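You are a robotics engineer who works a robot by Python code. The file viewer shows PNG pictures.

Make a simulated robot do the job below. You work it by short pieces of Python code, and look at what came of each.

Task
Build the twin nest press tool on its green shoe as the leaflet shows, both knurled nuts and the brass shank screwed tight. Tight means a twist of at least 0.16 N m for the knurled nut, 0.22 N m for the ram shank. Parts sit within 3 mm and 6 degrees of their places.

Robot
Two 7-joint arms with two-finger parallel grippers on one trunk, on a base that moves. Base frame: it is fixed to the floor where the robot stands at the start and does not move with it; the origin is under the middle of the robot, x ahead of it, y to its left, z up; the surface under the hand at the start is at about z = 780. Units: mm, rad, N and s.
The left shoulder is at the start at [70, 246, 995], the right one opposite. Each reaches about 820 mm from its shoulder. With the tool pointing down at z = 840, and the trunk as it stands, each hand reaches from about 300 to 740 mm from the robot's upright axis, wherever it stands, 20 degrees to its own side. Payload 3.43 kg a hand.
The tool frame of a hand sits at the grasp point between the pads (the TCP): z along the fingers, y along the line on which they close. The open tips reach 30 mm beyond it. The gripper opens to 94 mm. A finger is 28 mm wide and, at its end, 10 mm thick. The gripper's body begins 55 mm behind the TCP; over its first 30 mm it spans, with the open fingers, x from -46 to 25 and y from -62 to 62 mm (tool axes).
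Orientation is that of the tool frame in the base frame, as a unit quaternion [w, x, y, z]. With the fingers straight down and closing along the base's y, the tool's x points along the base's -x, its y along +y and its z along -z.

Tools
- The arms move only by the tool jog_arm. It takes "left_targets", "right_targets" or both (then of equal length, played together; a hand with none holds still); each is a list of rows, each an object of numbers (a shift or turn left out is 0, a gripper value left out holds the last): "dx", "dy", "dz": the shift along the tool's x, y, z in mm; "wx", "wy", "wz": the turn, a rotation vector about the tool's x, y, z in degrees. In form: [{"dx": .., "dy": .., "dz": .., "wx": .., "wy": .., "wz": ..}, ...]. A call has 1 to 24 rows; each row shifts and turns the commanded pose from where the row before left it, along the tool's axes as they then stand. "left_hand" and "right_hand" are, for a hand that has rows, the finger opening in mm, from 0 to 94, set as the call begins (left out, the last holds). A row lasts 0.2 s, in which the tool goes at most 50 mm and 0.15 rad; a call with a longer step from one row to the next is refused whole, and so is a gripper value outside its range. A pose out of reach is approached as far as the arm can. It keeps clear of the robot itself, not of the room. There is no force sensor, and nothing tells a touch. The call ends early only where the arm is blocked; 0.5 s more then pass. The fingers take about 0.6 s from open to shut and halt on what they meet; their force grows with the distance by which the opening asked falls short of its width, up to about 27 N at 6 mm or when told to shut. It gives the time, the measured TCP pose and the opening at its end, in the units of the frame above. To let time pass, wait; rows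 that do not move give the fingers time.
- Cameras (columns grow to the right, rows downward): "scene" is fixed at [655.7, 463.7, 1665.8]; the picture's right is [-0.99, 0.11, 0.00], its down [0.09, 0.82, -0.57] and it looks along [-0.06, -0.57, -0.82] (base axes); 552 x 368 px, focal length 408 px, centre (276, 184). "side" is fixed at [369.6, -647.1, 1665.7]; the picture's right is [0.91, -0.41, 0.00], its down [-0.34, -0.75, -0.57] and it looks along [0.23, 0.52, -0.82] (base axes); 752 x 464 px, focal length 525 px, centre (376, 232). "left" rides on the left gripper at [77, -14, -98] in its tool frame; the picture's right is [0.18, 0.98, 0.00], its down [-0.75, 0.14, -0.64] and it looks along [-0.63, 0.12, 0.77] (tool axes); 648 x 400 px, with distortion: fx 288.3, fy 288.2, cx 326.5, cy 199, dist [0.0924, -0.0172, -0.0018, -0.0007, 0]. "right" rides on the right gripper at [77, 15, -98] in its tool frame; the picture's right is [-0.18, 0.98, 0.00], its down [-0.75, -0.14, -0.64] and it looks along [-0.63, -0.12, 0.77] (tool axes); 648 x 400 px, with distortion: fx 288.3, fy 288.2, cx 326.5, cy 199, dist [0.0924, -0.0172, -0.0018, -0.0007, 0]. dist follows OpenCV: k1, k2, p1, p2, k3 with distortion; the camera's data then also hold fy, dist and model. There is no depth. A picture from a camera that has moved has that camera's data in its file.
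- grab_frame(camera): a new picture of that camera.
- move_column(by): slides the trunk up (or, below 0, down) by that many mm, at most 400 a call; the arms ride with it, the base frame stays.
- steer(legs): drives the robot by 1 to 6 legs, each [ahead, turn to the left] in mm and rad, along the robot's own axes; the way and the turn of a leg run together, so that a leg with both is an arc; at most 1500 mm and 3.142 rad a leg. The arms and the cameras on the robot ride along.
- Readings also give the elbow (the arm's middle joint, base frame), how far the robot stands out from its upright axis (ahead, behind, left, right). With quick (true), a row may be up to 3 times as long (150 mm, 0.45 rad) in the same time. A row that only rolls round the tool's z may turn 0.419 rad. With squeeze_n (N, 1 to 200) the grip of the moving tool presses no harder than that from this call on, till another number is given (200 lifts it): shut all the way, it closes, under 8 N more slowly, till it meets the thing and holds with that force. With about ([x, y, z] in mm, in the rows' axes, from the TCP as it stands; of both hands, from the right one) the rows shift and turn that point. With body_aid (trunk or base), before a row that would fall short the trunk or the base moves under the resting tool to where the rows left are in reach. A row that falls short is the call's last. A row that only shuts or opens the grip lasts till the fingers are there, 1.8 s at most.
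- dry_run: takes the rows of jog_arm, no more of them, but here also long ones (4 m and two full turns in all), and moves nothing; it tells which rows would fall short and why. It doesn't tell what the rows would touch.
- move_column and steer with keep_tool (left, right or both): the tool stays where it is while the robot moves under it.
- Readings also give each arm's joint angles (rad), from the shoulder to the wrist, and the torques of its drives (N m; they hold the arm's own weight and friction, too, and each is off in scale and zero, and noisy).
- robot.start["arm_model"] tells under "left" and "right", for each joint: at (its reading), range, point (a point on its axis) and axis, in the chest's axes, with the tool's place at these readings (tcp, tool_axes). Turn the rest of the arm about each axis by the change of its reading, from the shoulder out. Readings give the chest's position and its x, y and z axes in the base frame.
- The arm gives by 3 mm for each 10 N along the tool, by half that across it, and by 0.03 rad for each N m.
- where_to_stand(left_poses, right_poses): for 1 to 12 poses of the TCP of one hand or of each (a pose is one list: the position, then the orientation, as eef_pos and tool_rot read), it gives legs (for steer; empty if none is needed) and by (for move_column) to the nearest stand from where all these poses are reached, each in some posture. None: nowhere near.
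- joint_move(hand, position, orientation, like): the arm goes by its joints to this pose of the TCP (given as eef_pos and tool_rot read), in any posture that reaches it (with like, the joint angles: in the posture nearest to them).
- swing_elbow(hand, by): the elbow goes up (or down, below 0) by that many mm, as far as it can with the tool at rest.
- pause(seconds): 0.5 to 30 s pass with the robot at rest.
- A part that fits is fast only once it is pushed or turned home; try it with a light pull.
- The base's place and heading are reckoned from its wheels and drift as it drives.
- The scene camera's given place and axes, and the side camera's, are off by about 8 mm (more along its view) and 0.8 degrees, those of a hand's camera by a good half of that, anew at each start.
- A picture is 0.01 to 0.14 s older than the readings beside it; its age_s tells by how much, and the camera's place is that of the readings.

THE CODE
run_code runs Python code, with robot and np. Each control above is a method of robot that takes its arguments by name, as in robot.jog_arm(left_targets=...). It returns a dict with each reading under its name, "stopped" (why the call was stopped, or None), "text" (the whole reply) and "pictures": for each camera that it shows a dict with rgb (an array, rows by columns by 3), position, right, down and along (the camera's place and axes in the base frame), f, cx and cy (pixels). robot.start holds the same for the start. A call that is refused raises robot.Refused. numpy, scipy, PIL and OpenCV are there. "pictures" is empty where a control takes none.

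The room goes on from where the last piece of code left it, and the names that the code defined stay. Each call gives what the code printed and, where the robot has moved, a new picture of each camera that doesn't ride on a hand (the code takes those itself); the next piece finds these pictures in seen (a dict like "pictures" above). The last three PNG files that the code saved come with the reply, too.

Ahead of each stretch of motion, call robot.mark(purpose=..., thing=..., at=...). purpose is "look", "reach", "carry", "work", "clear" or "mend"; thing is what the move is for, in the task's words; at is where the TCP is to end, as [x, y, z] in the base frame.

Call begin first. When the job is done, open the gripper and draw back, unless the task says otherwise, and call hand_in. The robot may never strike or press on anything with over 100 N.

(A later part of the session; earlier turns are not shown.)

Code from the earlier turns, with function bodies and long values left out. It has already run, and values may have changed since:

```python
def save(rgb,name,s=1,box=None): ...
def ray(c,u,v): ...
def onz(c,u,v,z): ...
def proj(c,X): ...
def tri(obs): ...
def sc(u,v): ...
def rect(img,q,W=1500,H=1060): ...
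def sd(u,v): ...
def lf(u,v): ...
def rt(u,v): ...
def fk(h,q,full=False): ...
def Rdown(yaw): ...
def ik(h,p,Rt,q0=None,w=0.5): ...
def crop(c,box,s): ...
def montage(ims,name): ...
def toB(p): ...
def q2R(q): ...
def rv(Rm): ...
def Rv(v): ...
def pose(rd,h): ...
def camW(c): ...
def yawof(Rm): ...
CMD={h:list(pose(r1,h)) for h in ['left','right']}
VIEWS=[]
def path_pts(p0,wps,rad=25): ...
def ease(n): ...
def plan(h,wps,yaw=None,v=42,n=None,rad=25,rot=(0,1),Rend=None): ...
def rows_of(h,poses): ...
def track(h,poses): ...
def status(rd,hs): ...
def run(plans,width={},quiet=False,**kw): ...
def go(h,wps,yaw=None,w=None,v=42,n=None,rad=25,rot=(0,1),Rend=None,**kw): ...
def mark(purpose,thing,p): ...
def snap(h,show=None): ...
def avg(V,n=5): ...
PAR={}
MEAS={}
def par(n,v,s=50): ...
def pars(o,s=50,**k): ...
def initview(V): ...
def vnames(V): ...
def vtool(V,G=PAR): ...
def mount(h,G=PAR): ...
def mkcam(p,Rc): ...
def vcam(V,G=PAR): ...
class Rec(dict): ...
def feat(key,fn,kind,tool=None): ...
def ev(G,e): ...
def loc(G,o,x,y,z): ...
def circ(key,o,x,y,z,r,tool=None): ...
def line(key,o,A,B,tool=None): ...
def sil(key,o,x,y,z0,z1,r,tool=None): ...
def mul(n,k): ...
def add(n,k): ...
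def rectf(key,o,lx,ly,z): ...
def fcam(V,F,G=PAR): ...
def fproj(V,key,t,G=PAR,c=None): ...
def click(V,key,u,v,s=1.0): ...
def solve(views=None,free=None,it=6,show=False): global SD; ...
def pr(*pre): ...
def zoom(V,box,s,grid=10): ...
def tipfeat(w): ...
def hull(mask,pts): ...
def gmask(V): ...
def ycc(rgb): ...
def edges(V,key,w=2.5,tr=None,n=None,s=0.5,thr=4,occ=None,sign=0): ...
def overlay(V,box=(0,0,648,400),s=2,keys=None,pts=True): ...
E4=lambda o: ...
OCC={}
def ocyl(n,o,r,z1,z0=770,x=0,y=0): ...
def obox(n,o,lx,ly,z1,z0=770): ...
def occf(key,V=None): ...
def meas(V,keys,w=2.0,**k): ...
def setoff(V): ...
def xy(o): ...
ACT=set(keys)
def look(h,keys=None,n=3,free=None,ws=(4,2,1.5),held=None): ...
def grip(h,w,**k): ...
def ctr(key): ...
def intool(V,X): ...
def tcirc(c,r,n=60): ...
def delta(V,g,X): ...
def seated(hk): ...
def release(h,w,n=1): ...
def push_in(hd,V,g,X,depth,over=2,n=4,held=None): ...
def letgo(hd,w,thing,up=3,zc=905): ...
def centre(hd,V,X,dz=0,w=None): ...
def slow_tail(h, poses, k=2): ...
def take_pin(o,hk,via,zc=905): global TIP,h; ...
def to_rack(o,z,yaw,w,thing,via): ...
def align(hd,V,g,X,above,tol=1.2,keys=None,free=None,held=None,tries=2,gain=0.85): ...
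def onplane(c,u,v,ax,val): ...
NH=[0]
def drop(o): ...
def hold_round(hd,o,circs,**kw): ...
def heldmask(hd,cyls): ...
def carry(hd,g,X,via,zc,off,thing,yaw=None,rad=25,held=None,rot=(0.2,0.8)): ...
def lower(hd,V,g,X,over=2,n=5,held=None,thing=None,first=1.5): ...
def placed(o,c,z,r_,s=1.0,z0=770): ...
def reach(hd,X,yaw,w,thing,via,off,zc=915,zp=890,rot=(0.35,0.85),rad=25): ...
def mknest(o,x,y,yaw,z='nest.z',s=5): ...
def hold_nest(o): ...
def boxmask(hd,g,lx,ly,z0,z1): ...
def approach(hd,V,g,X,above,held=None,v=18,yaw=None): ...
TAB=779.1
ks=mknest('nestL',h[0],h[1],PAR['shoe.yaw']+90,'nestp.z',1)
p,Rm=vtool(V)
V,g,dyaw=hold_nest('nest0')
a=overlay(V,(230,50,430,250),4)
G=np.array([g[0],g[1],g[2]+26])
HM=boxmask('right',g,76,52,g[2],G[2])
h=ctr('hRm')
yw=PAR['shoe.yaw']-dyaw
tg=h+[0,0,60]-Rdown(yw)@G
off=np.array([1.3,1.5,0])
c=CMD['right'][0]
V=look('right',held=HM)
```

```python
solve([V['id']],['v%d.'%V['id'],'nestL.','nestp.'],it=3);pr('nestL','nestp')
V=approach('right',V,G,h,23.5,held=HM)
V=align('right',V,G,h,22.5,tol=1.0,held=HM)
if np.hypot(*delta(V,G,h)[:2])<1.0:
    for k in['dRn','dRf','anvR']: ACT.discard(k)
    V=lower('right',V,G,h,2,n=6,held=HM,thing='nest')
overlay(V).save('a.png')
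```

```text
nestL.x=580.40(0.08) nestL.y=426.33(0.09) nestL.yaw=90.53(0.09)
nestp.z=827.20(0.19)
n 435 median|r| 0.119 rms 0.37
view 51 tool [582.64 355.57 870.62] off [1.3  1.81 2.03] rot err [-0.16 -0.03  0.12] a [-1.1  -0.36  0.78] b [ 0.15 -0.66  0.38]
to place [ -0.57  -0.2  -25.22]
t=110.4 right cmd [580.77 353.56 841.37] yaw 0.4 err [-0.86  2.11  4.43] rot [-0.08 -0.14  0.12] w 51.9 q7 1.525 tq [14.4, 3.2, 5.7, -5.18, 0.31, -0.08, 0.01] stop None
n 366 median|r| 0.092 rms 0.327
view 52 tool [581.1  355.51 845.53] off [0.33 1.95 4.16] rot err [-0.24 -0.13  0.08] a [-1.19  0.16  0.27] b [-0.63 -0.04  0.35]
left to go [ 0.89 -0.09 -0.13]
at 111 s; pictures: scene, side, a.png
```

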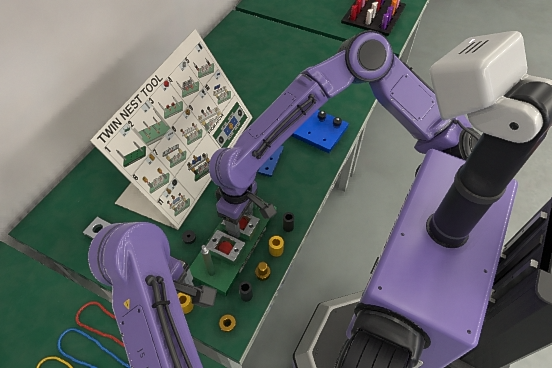

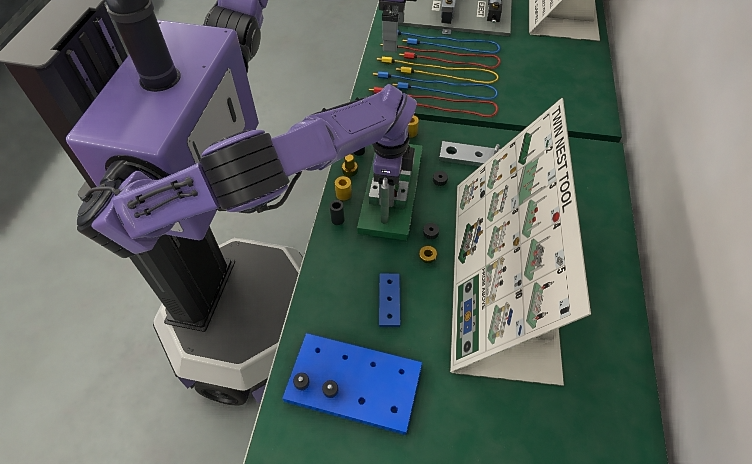

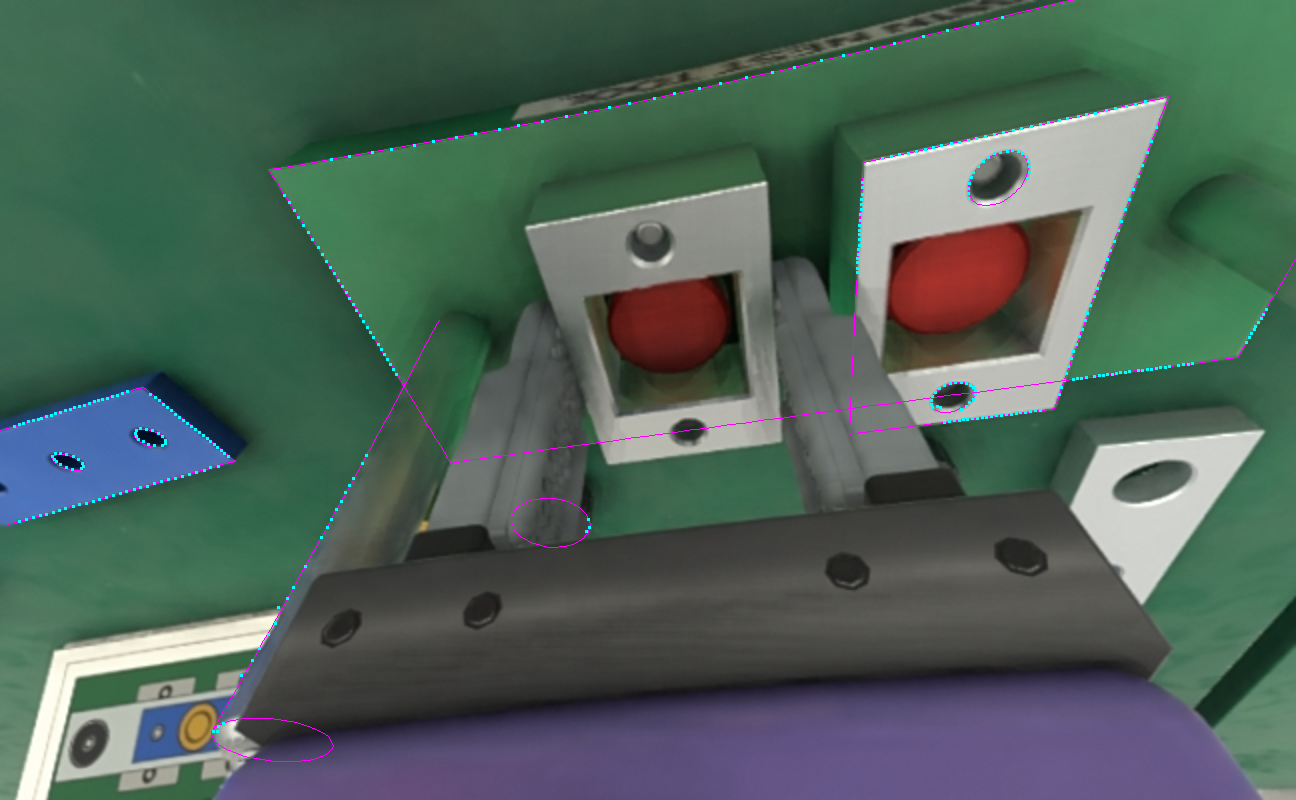

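```python
par('shoe.pz',931,5);par('shoe.tr',3.2,0.5)
for i,k,u,v in[(50,'postR.top',379,521),(45,'postL.top',1026,443),(45,'postR.top',33,573)]: click(VIEWS[i],k,u/2-.5,v/2-.5,0.5)
for i,k in[(1,'postR.top'),(3,'postL.top')]: MEAS.pop((i,k+'@'),None)
solve([45,50],['shoe.pz'],it=4);pr('shoe.pz','shoe.sz')
letgo('right',62,'nest',up=3.5)
ks=mknest('nestR',h[0]-0.7,h[1],PAR['shoe.yaw']+90,'nestp.z',1);obox('nestR','nestR','nest.lx','nest.ly','nestp.z');ACT.update(ks)
for k in['dRn','dRf','anvR']: OCC.pop(k,None)
def both(fr,fl):
    a,b=fr(None),fl(None);n=max(len(a),len(b));return {'right':fr(n),'left':fl(n)}
oR=np.array([1.8,1.2,0]);oL=np.array([0,0,0.]);tR=np.r_[xy('slvR'),876];tL=np.r_[xy('slvL'),876];c=CMD['right'][0]
pl=both(lambda n:plan('right',[np.r_[c[:2],915],[515,350,915],np.r_[tR[:2]-oR[:2],905],tR-oR],yaw=0,n=n,rad=25),lambda n:plan('left',[np.r_[tL[:2],950],tL-oL],n=n,rad=40))
print(robot.dry_run(right_targets=rows_of('right',pl['right']),left_targets=rows_of('left',pl['left']))['text'])
```

```text
shoe.pz=930.74(0.11)
shoe.sz=910.97
every row is in reach
at 111 s; pictures: scene, side
```

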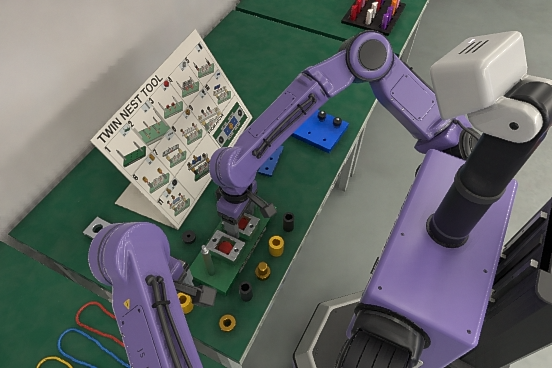

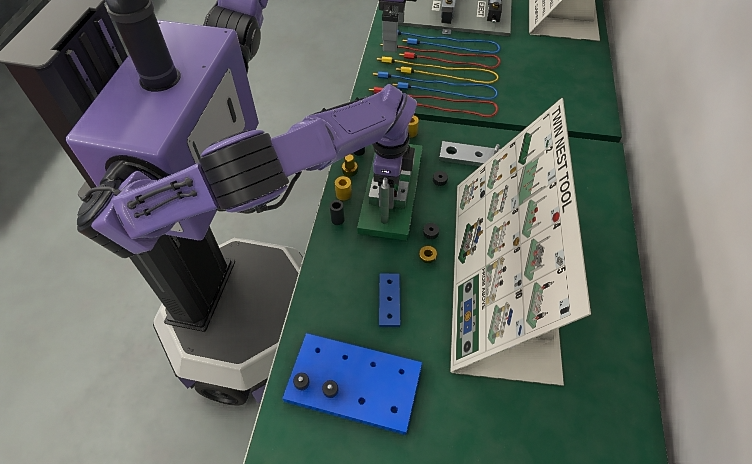

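```python
mark('reach','black sleeves',np.r_[xy('slvR'),850])
run(pl,{'left':46})
ACT.update(['shank','shank.f']) if False else None
VR=look('right');VL=look('left')
print(intool(VR,np.r_[xy('slvR'),PAR['slv.z']]),intool(VL,np.r_[xy('slvL'),PAR['slv.z']]))
overlay(VR).save('a.png');overlay(VL).save('b.png')
```

```text
t=113.5 right cmd [482.24 292.08 876.  ] yaw -0.0 err [1.22 2.52 2.4 ] rot [0.19 0.18 0.02] w 61.9 q7 1.665 tq [11.6, 1.34, 5.22, -5.34, 0.09, 0.05, 0.01] stop None
t=113.5 left cmd [489.26 493.49 876.  ] yaw -0.0 err [3.2  1.51 0.6 ] rot [ 0.07 -0.22  0.27] w 46.3 q7 1.681 tq [10.73, -3.35, 6.46, -2.82, -0.07, -0.03, 0.12] stop None
n 406 median|r| 0.129 rms 0.388
view 53 tool [484.63 293.56 878.39] off [2.39 1.48 2.39] rot err [ 0.07  0.16 -0.01] a [-1.17  1.04  0.01] b [-0.08 -0.53 -0.18]
n 483 median|r| 0.21 rms 0.411
view 54 tool [491.85 494.62 878.55] off [2.59 1.13 2.55] rot err [ 0.04 -0.1   0.27] a [ 0.61  0.38 -1.95] b [-1.56 -1.96 -0.9 ]
[ 0.45 -0.34 49.53] [ 2.68 -1.15 49.68]
at 113 s; pictures: scene, side, a.png, b.png
```

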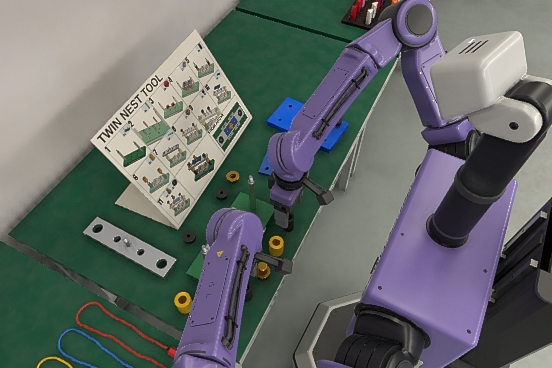

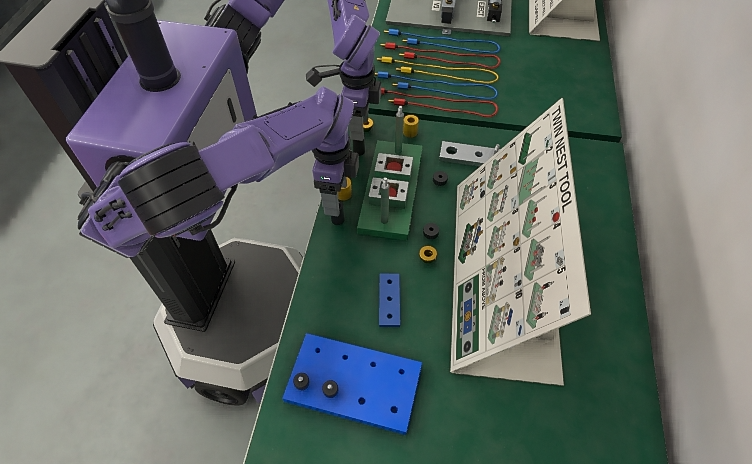

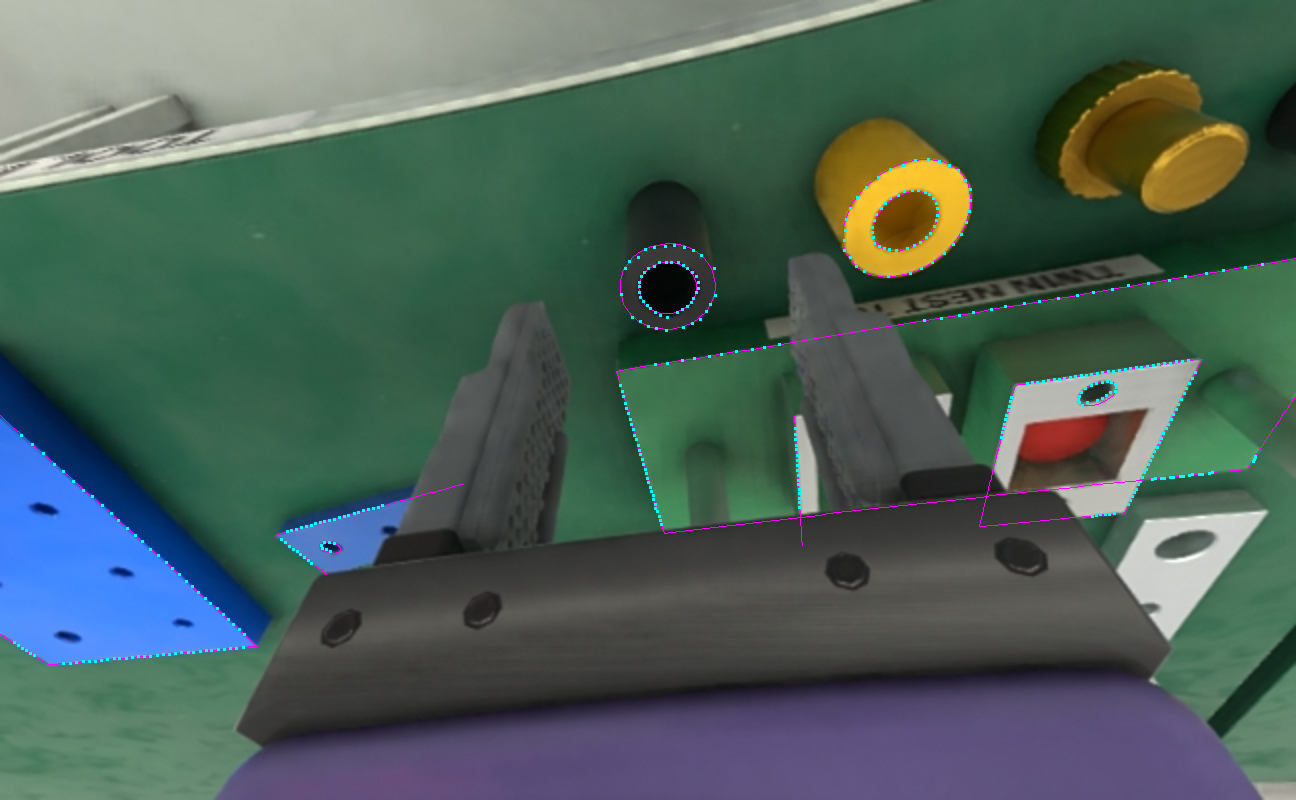

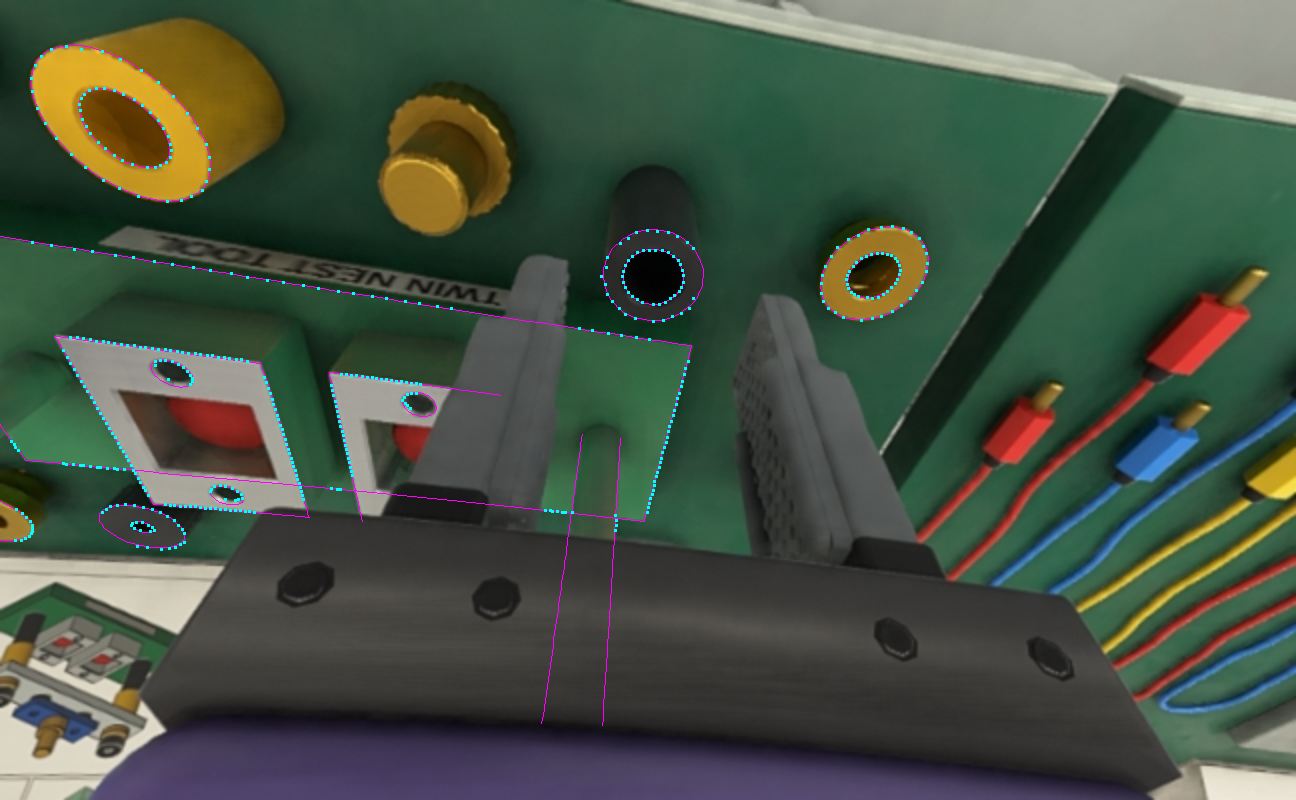

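```python
PAR['shank.r']=11.5;PAR['shank.R']=19.5
X,_=tri([(vcam(VR),1194/2-.5,167/2-.5),(vcam(VL),423/2-.5,194/2-.5)]);print(X,_)
PAR['shank.x'],PAR['shank.y'],PAR['shank.z']=X;PAR['shank.zf']=793
for w in(3,2):
    for V in(VR,VL): edges(V,'shank',w=w,tr='far');
    solve([VR['id'],VL['id']],['shank.x','shank.y','shank.z','shank.r'],it=3)
solve(show=True,it=2);pr('he','shank','slv','yel','bush','nut','nestL','nestR','anv')
setoff(VR);setoff(VL)
dR=np.r_[xy('slvR'),PAR['slv.z']+21]-vtool(VR)[0];dL=np.r_[xy('slvL'),PAR['slv.z']+21]-vtool(VL)[0]
def two(dR,dL,n,w={},first=None,**k):
    f=lambda h,d:plan(h,([CMD[h][0]+[d[0],d[1],-first]] if first else [])+[CMD[h][0]+d],n=n,rad=2)
    return run({'right':f('right',dR),'left':f('left',dL)},w,**k)
two(dR,dL,4,{'right':42,'left':42},first=10)
VR=look('right');VL=look('left')
print(intool(VR,np.r_[xy('slvR'),PAR['slv.z']]),intool(VL,np.r_[xy('slvL'),PAR['slv.z']]))
montage([overlay(VR,(260,80,420,220),5),overlay(VL,(250,80,410,220),5)],'a.png')
```

```text
[480.53 430.63 822.24] [0.3 0.3]
n 24914 median|r| 0.145 rms 0.422
heleft.x=3.00(0.21) heleft.y=-1.86(0.16) heleft.z=1.31(0.38) heleft.u=-0.22(0.05) heleft.v=-0.12(0.05) heleft.w=0.05(0.05) heright.x=7.33(0.14) heright.y=-4.49(0.08) heright.z=-4.08(0.36) heright.u=-0.20(0.02) heright.v=0.04(0.02) heright.w=-0.07(0.03)
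shank.x=481.26(0.16) shank.y=430.90(0.13) shank.z=822.00(0.40) shank.r=10.98(0.07) shank.R=19.50 shank.zf=793.00
slv.z=828.81(0.37) slv.r=14.00(0.02) slv.rh=8.48(0.01) slvR.x=484.12(0.13) slvR.y=293.37(0.12) slvL.x=489.29(0.16) slvL.y=493.39(0.14)
yel.z=819.07(0.37) yel.r=16.99(0.02) yel.rh=8.69(0.02) yelR.x=481.66(0.14) yelR.y=362.67(0.11) yelL.x=596.89(0.18) yelL.y=575.20(0.16)
bush.z=798.77(0.36) bush.r=17.05(0.02) bush.rh=8.21(0.02) bushR.x=679.65(0.14) bushR.y=231.47(0.11) bushL.x=491.43(0.18) bushL.y=569.02(0.16)
nut.z=797.74(0.37) nut.r=15.93(0.02) nut.rh=4.10(0.03) nutL.x=682.25(0.16) nutL.y=434.34(0.12) nutR.x=679.00(0.14) nutR.y=290.57(0.11)
nestL.x=580.35(0.14) nestL.y=426.23(0.11) nestL.yaw=90.55(0.05)
nestR.x=580.79(0.16) nestR.y=355.27(0.11) nestR.yaw=90.67(0.11)
anv.z=813.99(0.43) anvL.x=581.13(0.20) anvL.y=427.38(0.16) anvR.x=581.70(0.19) anvR.y=354.68(0.18)
view 53 tool [484.65 293.58 878.34] off [2.41 1.5  2.34] rot err [ 0.08  0.17 -0.  ] a [-1.19  1.02  0.06] b [-0.1  -0.56 -0.12]
view 54 tool [491.84 494.51 878.48] off [2.59 1.02 2.48] rot err [ 0.08 -0.14  0.25] a [ 0.61  0.49 -1.88] b [-1.56 -1.85 -0.83]
t=114.8 right cmd [481.71 291.87 847.47] yaw -0.0 err [1.19 2.48 0.23] rot [0.15 0.29 0.02] w 42.2 q7 1.663 tq [12.59, 1.76, 5.38, -4.67, 0.01, 0.12, 0.05] stop None
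t=114.8 left cmd [486.7  492.37 847.33] yaw -0.0 err [ 0.89 -0.54  1.77] rot [ 0.07 -0.22  0.27] w 42.3 q7 1.688 tq [10.67, -2.87, 6.99, -2.77, -0.06, -0.14, 0.16] stop None
n 362 median|r| 0.143 rms 0.45
view 55 tool [483.36 292.2  848.46] off [1.64 0.33 0.99] rot err [ 0.06  0.21 -0.02] a [-0.45  2.15 -0.76] b [ 1.18 -0.79  0.97]
n 422 median|r| 0.179 rms 0.431
view 56 tool [487.73 491.94 849.04] off [ 1.03 -0.44  1.71] rot err [ 0.03 -0.09  0.25] a [-0.13 -0.11  0.06] b [-0.64 -0.88 -0.82]
[-0.84  1.15 19.65] [-1.53  1.44 20.24]
at 115 s; pictures: scene, side, a.png
```

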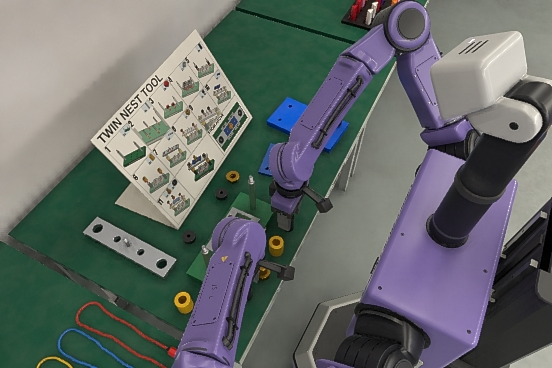

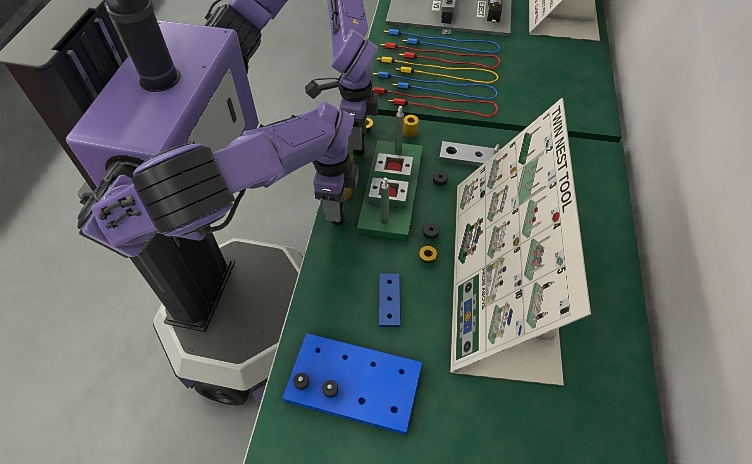

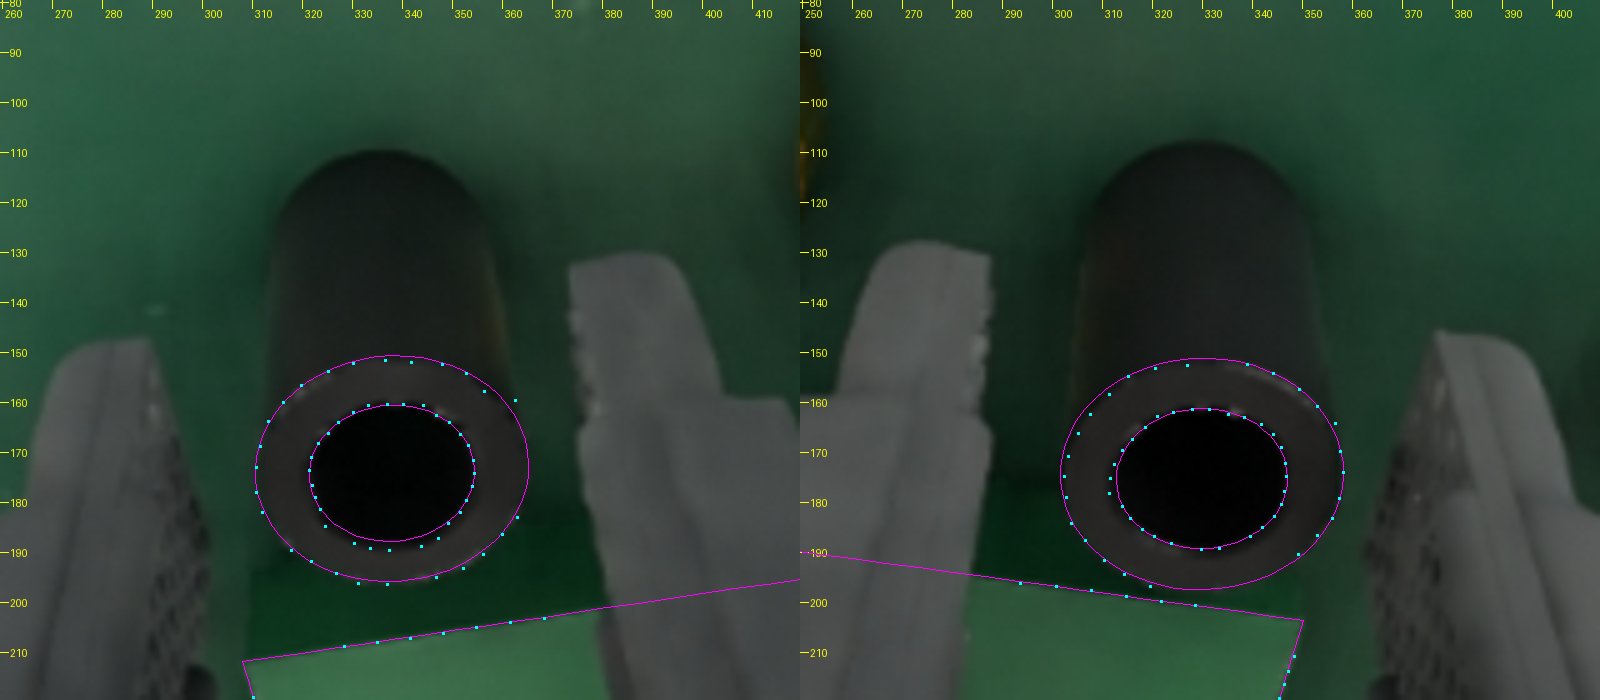

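```python
def held_fit(hd,o,circs):
    NH[0]+=1;n='H%d'%NH[0];pars(n,2,x=PAR[o+'.x'],y=PAR[o+'.y']);ks=[]
    for i,(z,r_) in enumerate(circs): circ(f'{n}.c{i}',n,0,0,z,r_);ks.append(f'{n}.c{i}')
    V=look(hd,list(ACT)+ks,n=3,free=[n+'.'],ws=(4,2.5,1.5));g=intool(V,np.r_[xy(n),ev(PAR,circs[0][0])])
    print(hd,'grip',g,'shifted',xy(n)-xy(o),'w',V['rd'][hd+'_width']);return V,g
def dxy(V,o,k=1.0): return np.r_[k*(xy(o)-vtool(V)[0][:2]),0]
two(dxy(VR,'slvR',.8),dxy(VL,'slvL',.8),1,{'right':36,'left':36},quiet=True)
two(np.zeros(3),np.zeros(3),1,{'right':0,'left':0},quiet=True);drop('slvR');drop('slvL')
VR,gR=held_fit('right','slvR',[('slv.z','slv.r'),('slv.z','slv.rh')]);VL,gL=held_fit('left','slvL',[('slv.z','slv.r'),('slv.z','slv.rh')])
a=[overlay(VR,(280,90,400,210),4),overlay(VL,(270,90,390,210),4)]
def axis_pt(V,g,L): return g+vtool(V)[1].T@np.array([0,0,-L])
GR_=axis_pt(VR,gR,PAR['slv.z']-TAB);GL_=axis_pt(VL,gL,PAR['slv.z']-TAB);print(GR_,GL_)
HR=heldmask('right',[(gR,14,gR[2],GR_[2])]);HL=heldmask('left',[(gL,14,gL[2],GL_[2])])
pR=ctr('postR.top');pL=ctr('postL.top');oR=np.array([1.5,1.2,0.5]);oL=np.array([1.0,0,1.0])
tR=pR+[0,0,8]-CMD['right'][1]@GR_;tL=pL+[0,0,8]-CMD['left'][1]@GL_
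mark('carry','black sleeves',np.r_[pR[:2],880])
f=lambda h,t,o:(lambda n:plan(h,[np.r_[CMD[h][0][:2],t[2]+8],np.r_[t[:2]-o[:2],t[2]+8],t-o],n=n,rad=50))
pl=both(f('right',tR,oR),f('left',tL,oL));run({h:slow_tail(h,p,1) for h,p in pl.items()})
VR=look('right',held=HR);VL=look('left',held=HL);print(delta(VR,GR_,pR),delta(VL,GL_,pL))
montage(a+[zoom(VR,(280,90,400,210),4),zoom(VL,(270,90,390,210),4)],'c.png');overlay(VR).save('a.png');overlay(VL).save('b.png')
```

```text
n 370 median|r| 0.131 rms 0.488
view 57 tool [484.21 294.05 848.85] off [1.88 1.25 1.38] rot err [ 0.03  0.28 -0.  ] a [-0.45  0.63  0.15] b [ 0.83 -0.08 -0.53]
right grip [-0.26  0.14 20.04] shifted [0.25 0.84] w 26.8
n 440 median|r| 0.185 rms 0.484
view 58 tool [488.72 492.72 848.56] off [ 0.77 -0.82  1.23] rot err [ 0.04 -0.06  0.25] a [0.08 0.54 0.44] b [-1.04 -1.77 -0.88]
left grip [-0.83  0.11 19.75] shifted [ 0.28 -0.54] w 26.7
[-0.5   0.12 69.75] [-0.78  0.08 69.46]
t=118.5 right cmd [ 580.56  291.7  1007.79] yaw -0.0 err [1.74 1.22 1.31] rot [0.15 0.29 0.02] w 26.8 q7 1.522 tq [14.34, 2.01, 5.55, -7.29, -0.01, 0.15, -0.01] stop None
t=118.5 left cmd [ 578.87  488.96 1007.  ] yaw -0.0 err [-0.75  1.    0.7 ] rot [ 0.03 -0.11  0.27] w 26.6 q7 1.539 tq [12.99, -2.74, 7.69, -3.92, -0.1, -0.13, 0.15] stop None
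n 590 median|r| 0.092 rms 0.305
view 59 tool [ 583.53  292.4  1009.25] off [2.97 0.69 1.46] rot err [ 0.07  0.19 -0.  ] a [-1.24  0.53 -0.15] b [ 0.55 -0.47  0.61]
n 492 median|r| 0.106 rms 0.307
view 60 tool [ 578.5   489.57 1006.46] off [-0.37  0.62 -0.54] rot err [ 0.   -0.19  0.18] a [-0.39  0.38  1.24] b [-0.29  0.36 -0.66]
[-1.24  0.42 -8.95] [ 1.14 -0.62 -6.46]
at 119 s; pictures: scene, side, c.png, a.png, b.png
```

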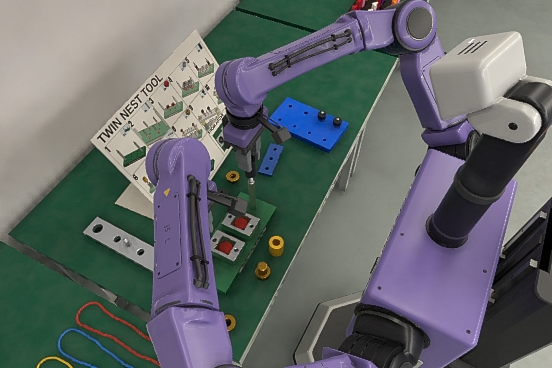

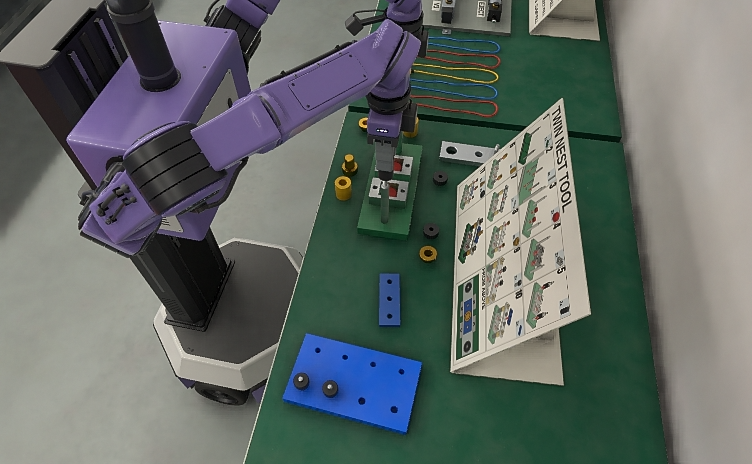

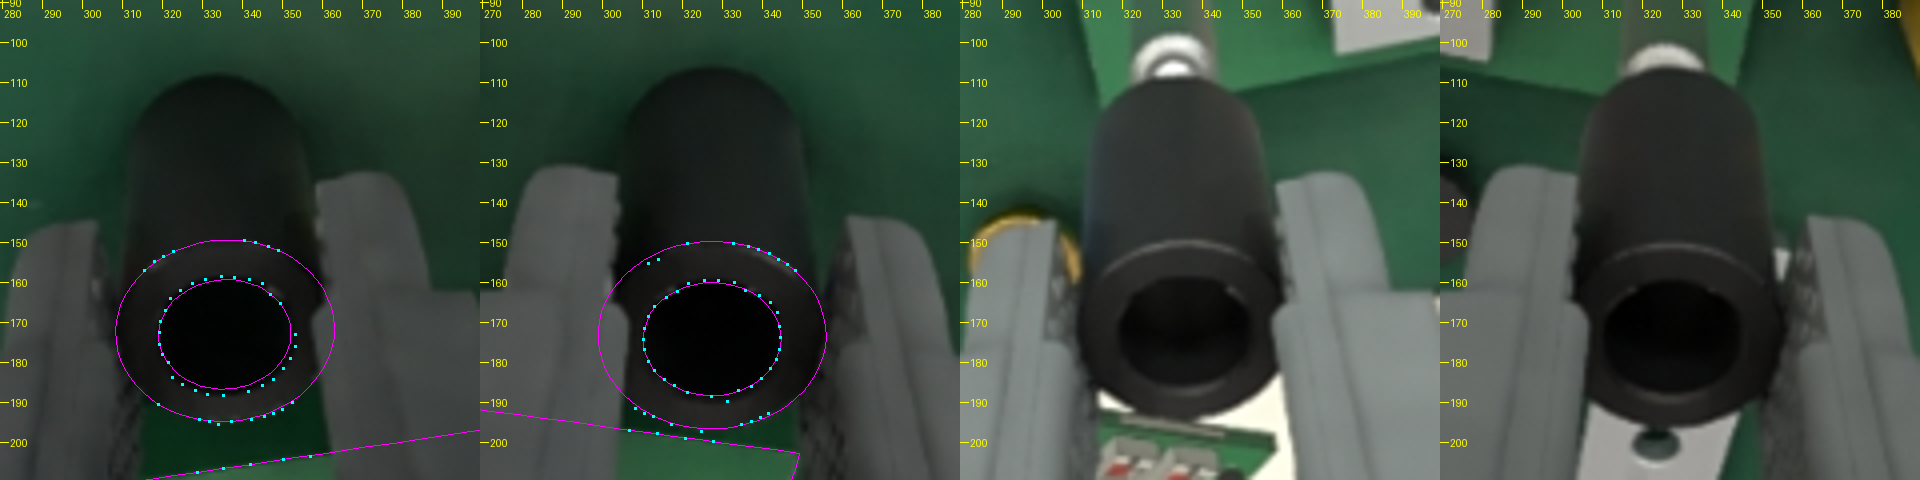

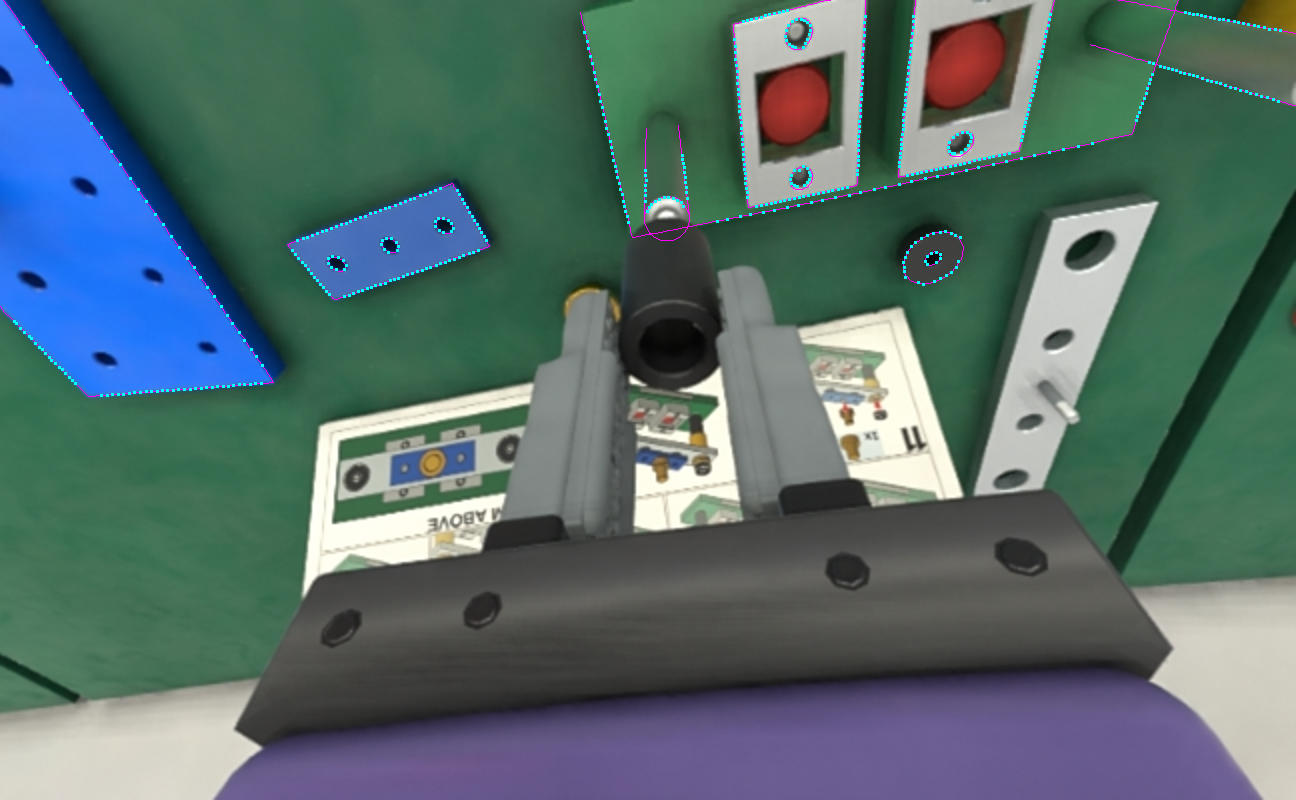

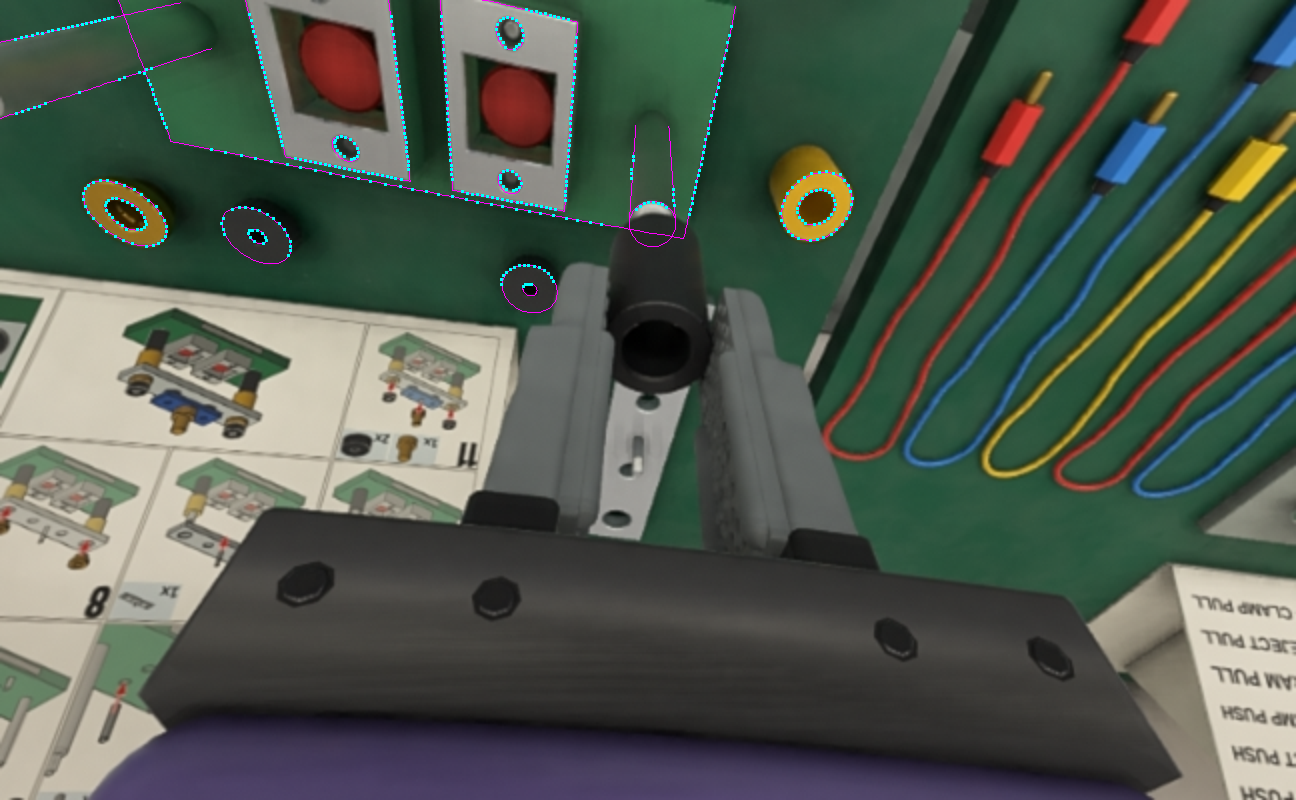

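```python
def gain(d,k=0.75): return np.array([d[0]*k,d[1]*k,d[2]])
sR=np.r_[pR[:2],915.5];sL=np.r_[pL[:2],915.5]
two(gain(delta(VR,GR_,sR)),gain(delta(VL,GL_,sL)),4,first=3,quiet=True)
VR=look('right',held=HR);VL=look('left',held=HL);print(delta(VR,GR_,sR),delta(VL,GL_,sL))
montage([overlay(VR,(280,60,400,210),5),overlay(VL,(270,60,390,210),5)],'c.png')
```

```text
n 572 median|r| 0.08 rms 0.316
view 61 tool [581.23 293.26 985.05] off [1.61 1.24 1.26] rot err [ 0.08  0.23 -0.02] a [-0.75  0.73  0.65] b [ 0.61 -0.03  1.84]
n 483 median|r| 0.109 rms 0.334
view 62 tool [580.3  488.54 986.06] off [0.58 0.05 0.55] rot err [ 0.04 -0.14  0.2 ] a [-0.09 -0.42  0.74] b [ 0.13 -0.95 -0.85]
[ 1.11 -0.45  0.2 ] [-0.59  0.37 -1.09]
at 120 s; pictures: scene, side, c.png
```

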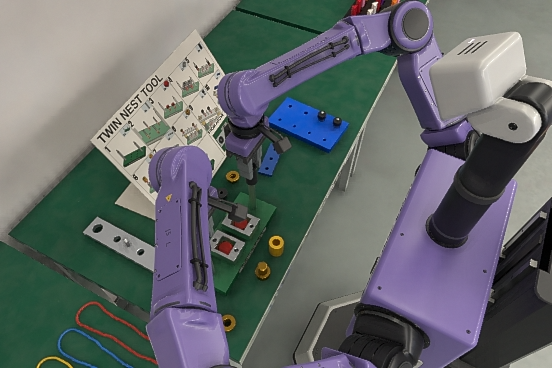

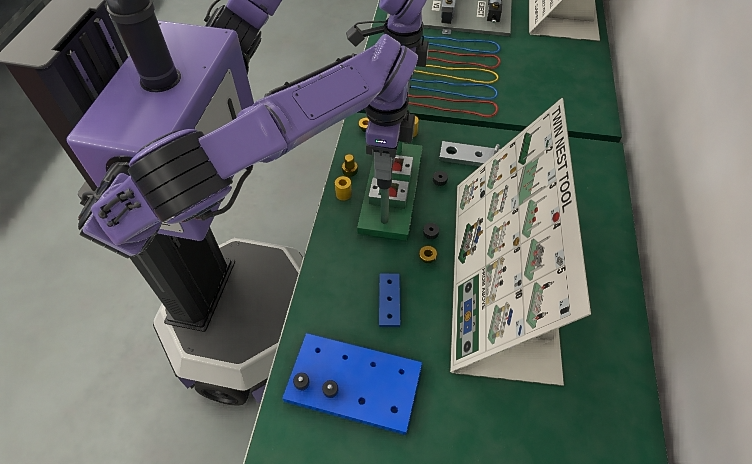

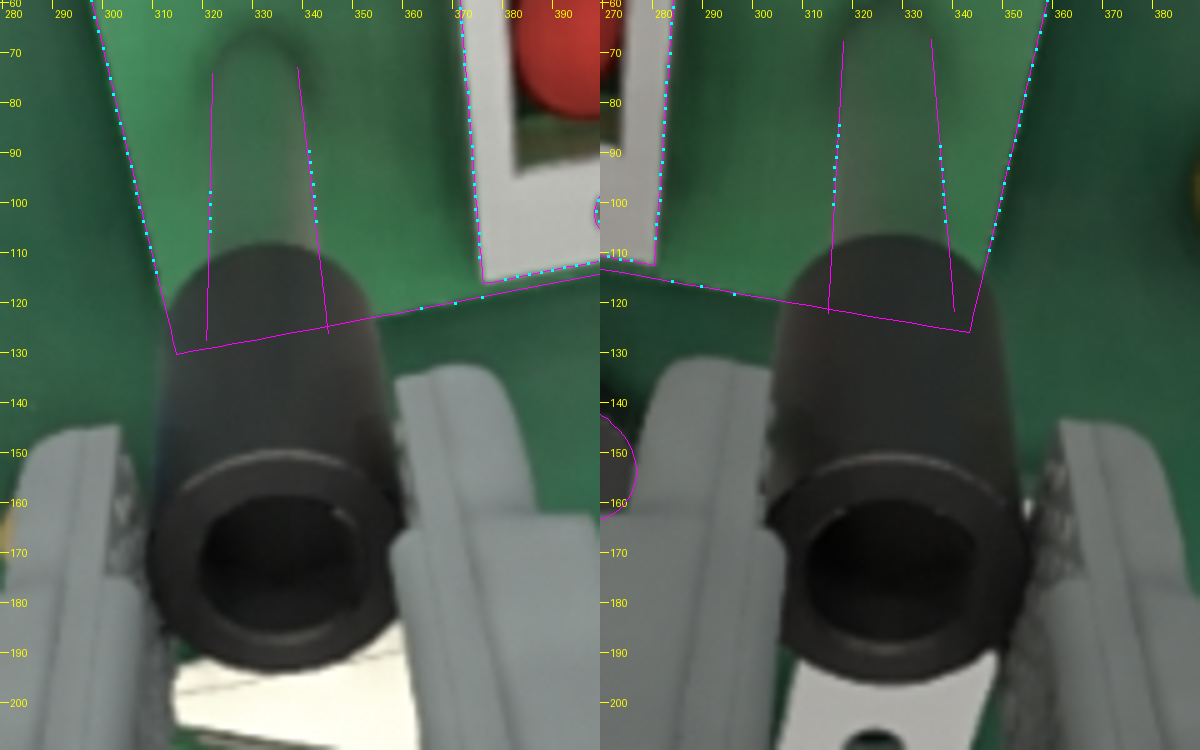

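```python
mark('work','black sleeves',np.r_[pR[:2],881])
sR=np.r_[pR[:2],903];sL=np.r_[pL[:2],903]
two(gain(delta(VR,GR_,sR),.65),gain(delta(VL,GL_,sL),.65),4,first=1)
VR=look('right',held=HR);VL=look('left',held=HL);print(delta(VR,GR_,sR),delta(VL,GL_,sL))
montage([zoom(VR,(280,60,400,210),5),zoom(VL,(270,60,390,210),5)],'c.png')
```

```text
t=121.8 right cmd [580.35 291.73 971.49] yaw -0.0 err [0.82 0.91 0.61] rot [0.08 0.14 0.02] w 26.7 q7 1.513 tq [14.92, 2.02, 5.97, -6.31, 0.31, -0.03, 0.05] stop None
t=121.8 left cmd [579.33 488.73 971.91] yaw -0.0 err [0.31 0.57 0.69] rot [ 0.18 -0.19  0.27] w 26.6 q7 1.534 tq [13.44, -2.86, 8.49, -4.72, 0.16, -0.08, 0.18] stop None
n 585 median|r| 0.093 rms 0.498
view 63 tool [581.35 292.83 972.15] off [1.01 1.1  0.66] rot err [ 0.1  -0.01 -0.01] a [-0.19 -0.19 -0.05] b [ 0.18 -0.24  0.58]
n 474 median|r| 0.113 rms 0.463
view 64 tool [580.21 488.19 972.45] off [ 0.87 -0.54  0.54] rot err [ 0.07 -0.15  0.18] a [-0.56  1.11  0.15] b [-0.7  -0.79 -1.17]
[ 0.7  -0.05  0.6 ] [-0.52  0.69  0.01]
at 122 s; pictures: scene, side, c.png
```

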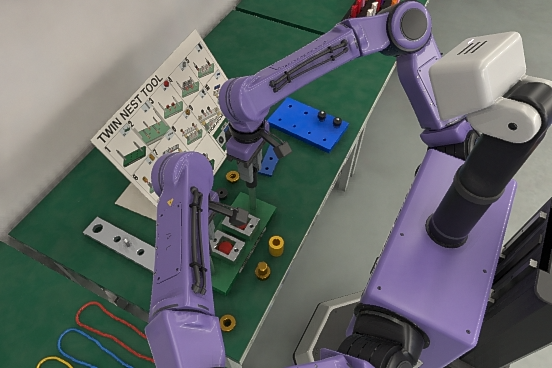

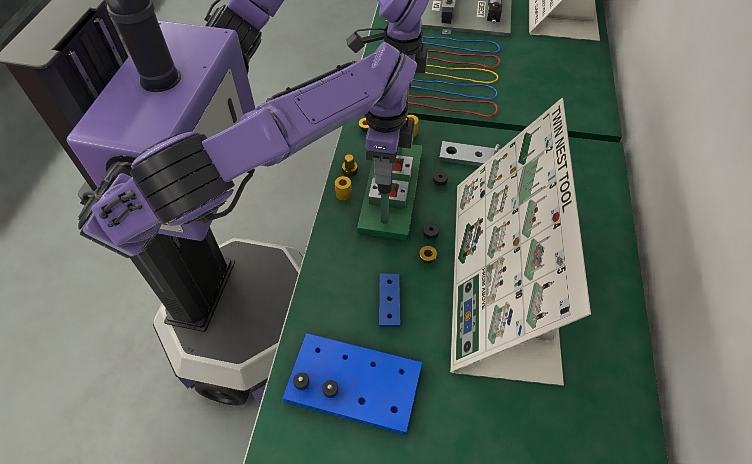

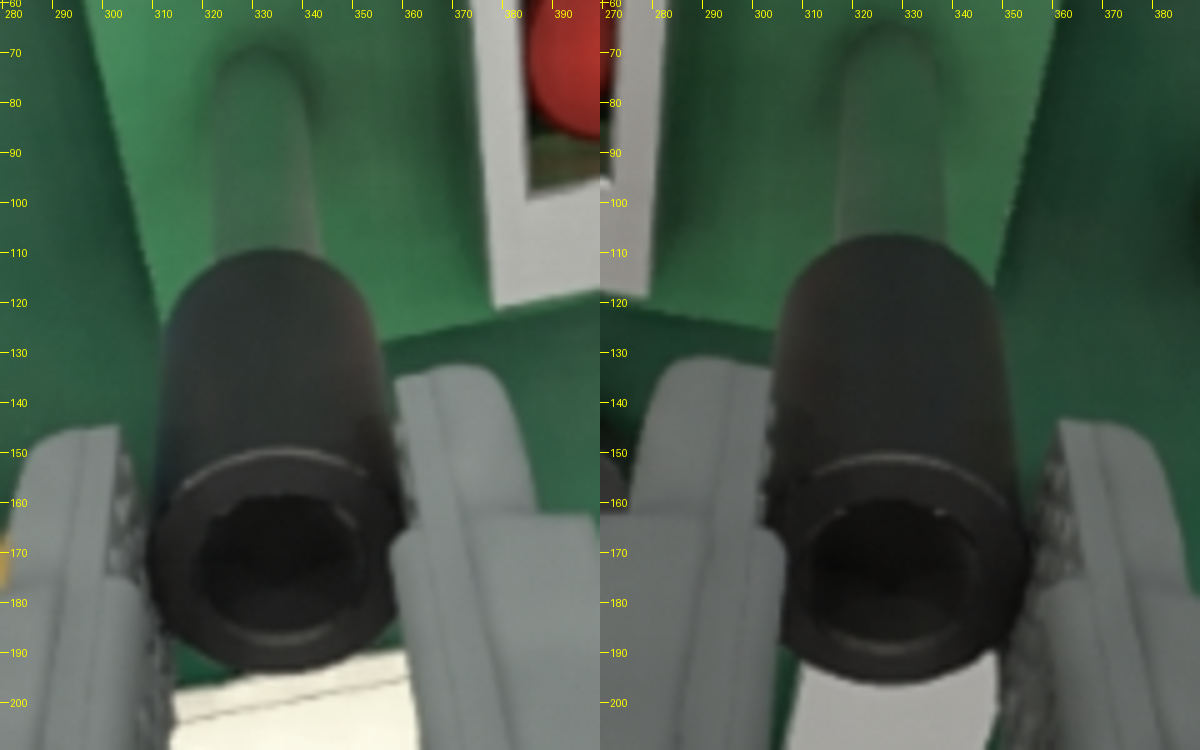

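```python
dR=gain(delta(VR,GR_,sR),.6);dL=gain(delta(VL,GL_,sL),.6);dR[2]=880.5-vtool(VR)[0][2];dL[2]=880.5-vtool(VL)[0][2]
two(dR,dL,7)
for s in'RL':
    for k in('sa','sb','sh'): ACT.discard(f'post{s}.{k}')
VR=look('right',held=HR);VL=look('left',held=HL);print(delta(VR,GR_,ctr('postR.foot')),delta(VL,GL_,ctr('postL.foot')))
overlay(VR).save('a.png');overlay(VL).save('b.png')
```

```text
t=123.6 right cmd [580.76 291.7  879.84] yaw -0.0 err [2.45 0.76 0.66] rot [0.19 0.18 0.02] w 26.7 q7 1.494 tq [15.16, 2.22, 6.19, -5.45, -0.04, 0.12, 0.02] stop None
t=123.6 left cmd [579.02 489.14 879.96] yaw -0.0 err [0.23 0.38 0.64] rot [ 0.1  -0.33  0.27] w 26.6 q7 1.508 tq [12.96, -1.96, 7.91, -1.9, 0.38, -0.03, 0.14] stop None
n 598 median|r| 0.108 rms 0.428
view 65 tool [582.8  292.4  880.54] off [2.04 0.7  0.7 ] rot err [0.05 0.13 0.  ] a [ 0.41  0.06 -0.04] b [0.38 0.1  0.65]
n 510 median|r| 0.128 rms 0.494
view 66 tool [579.39 488.58 881.24] off [ 0.38 -0.56  1.28] rot err [ 0.06 -0.21  0.17] a [-0.14  0.94 -0.64] b [-1.77 -0.02  0.34]
[-0.59  0.44 -9.87] [  0.22   0.3  -10.86]
at 124 s; pictures: scene, side, a.png, b.png
```

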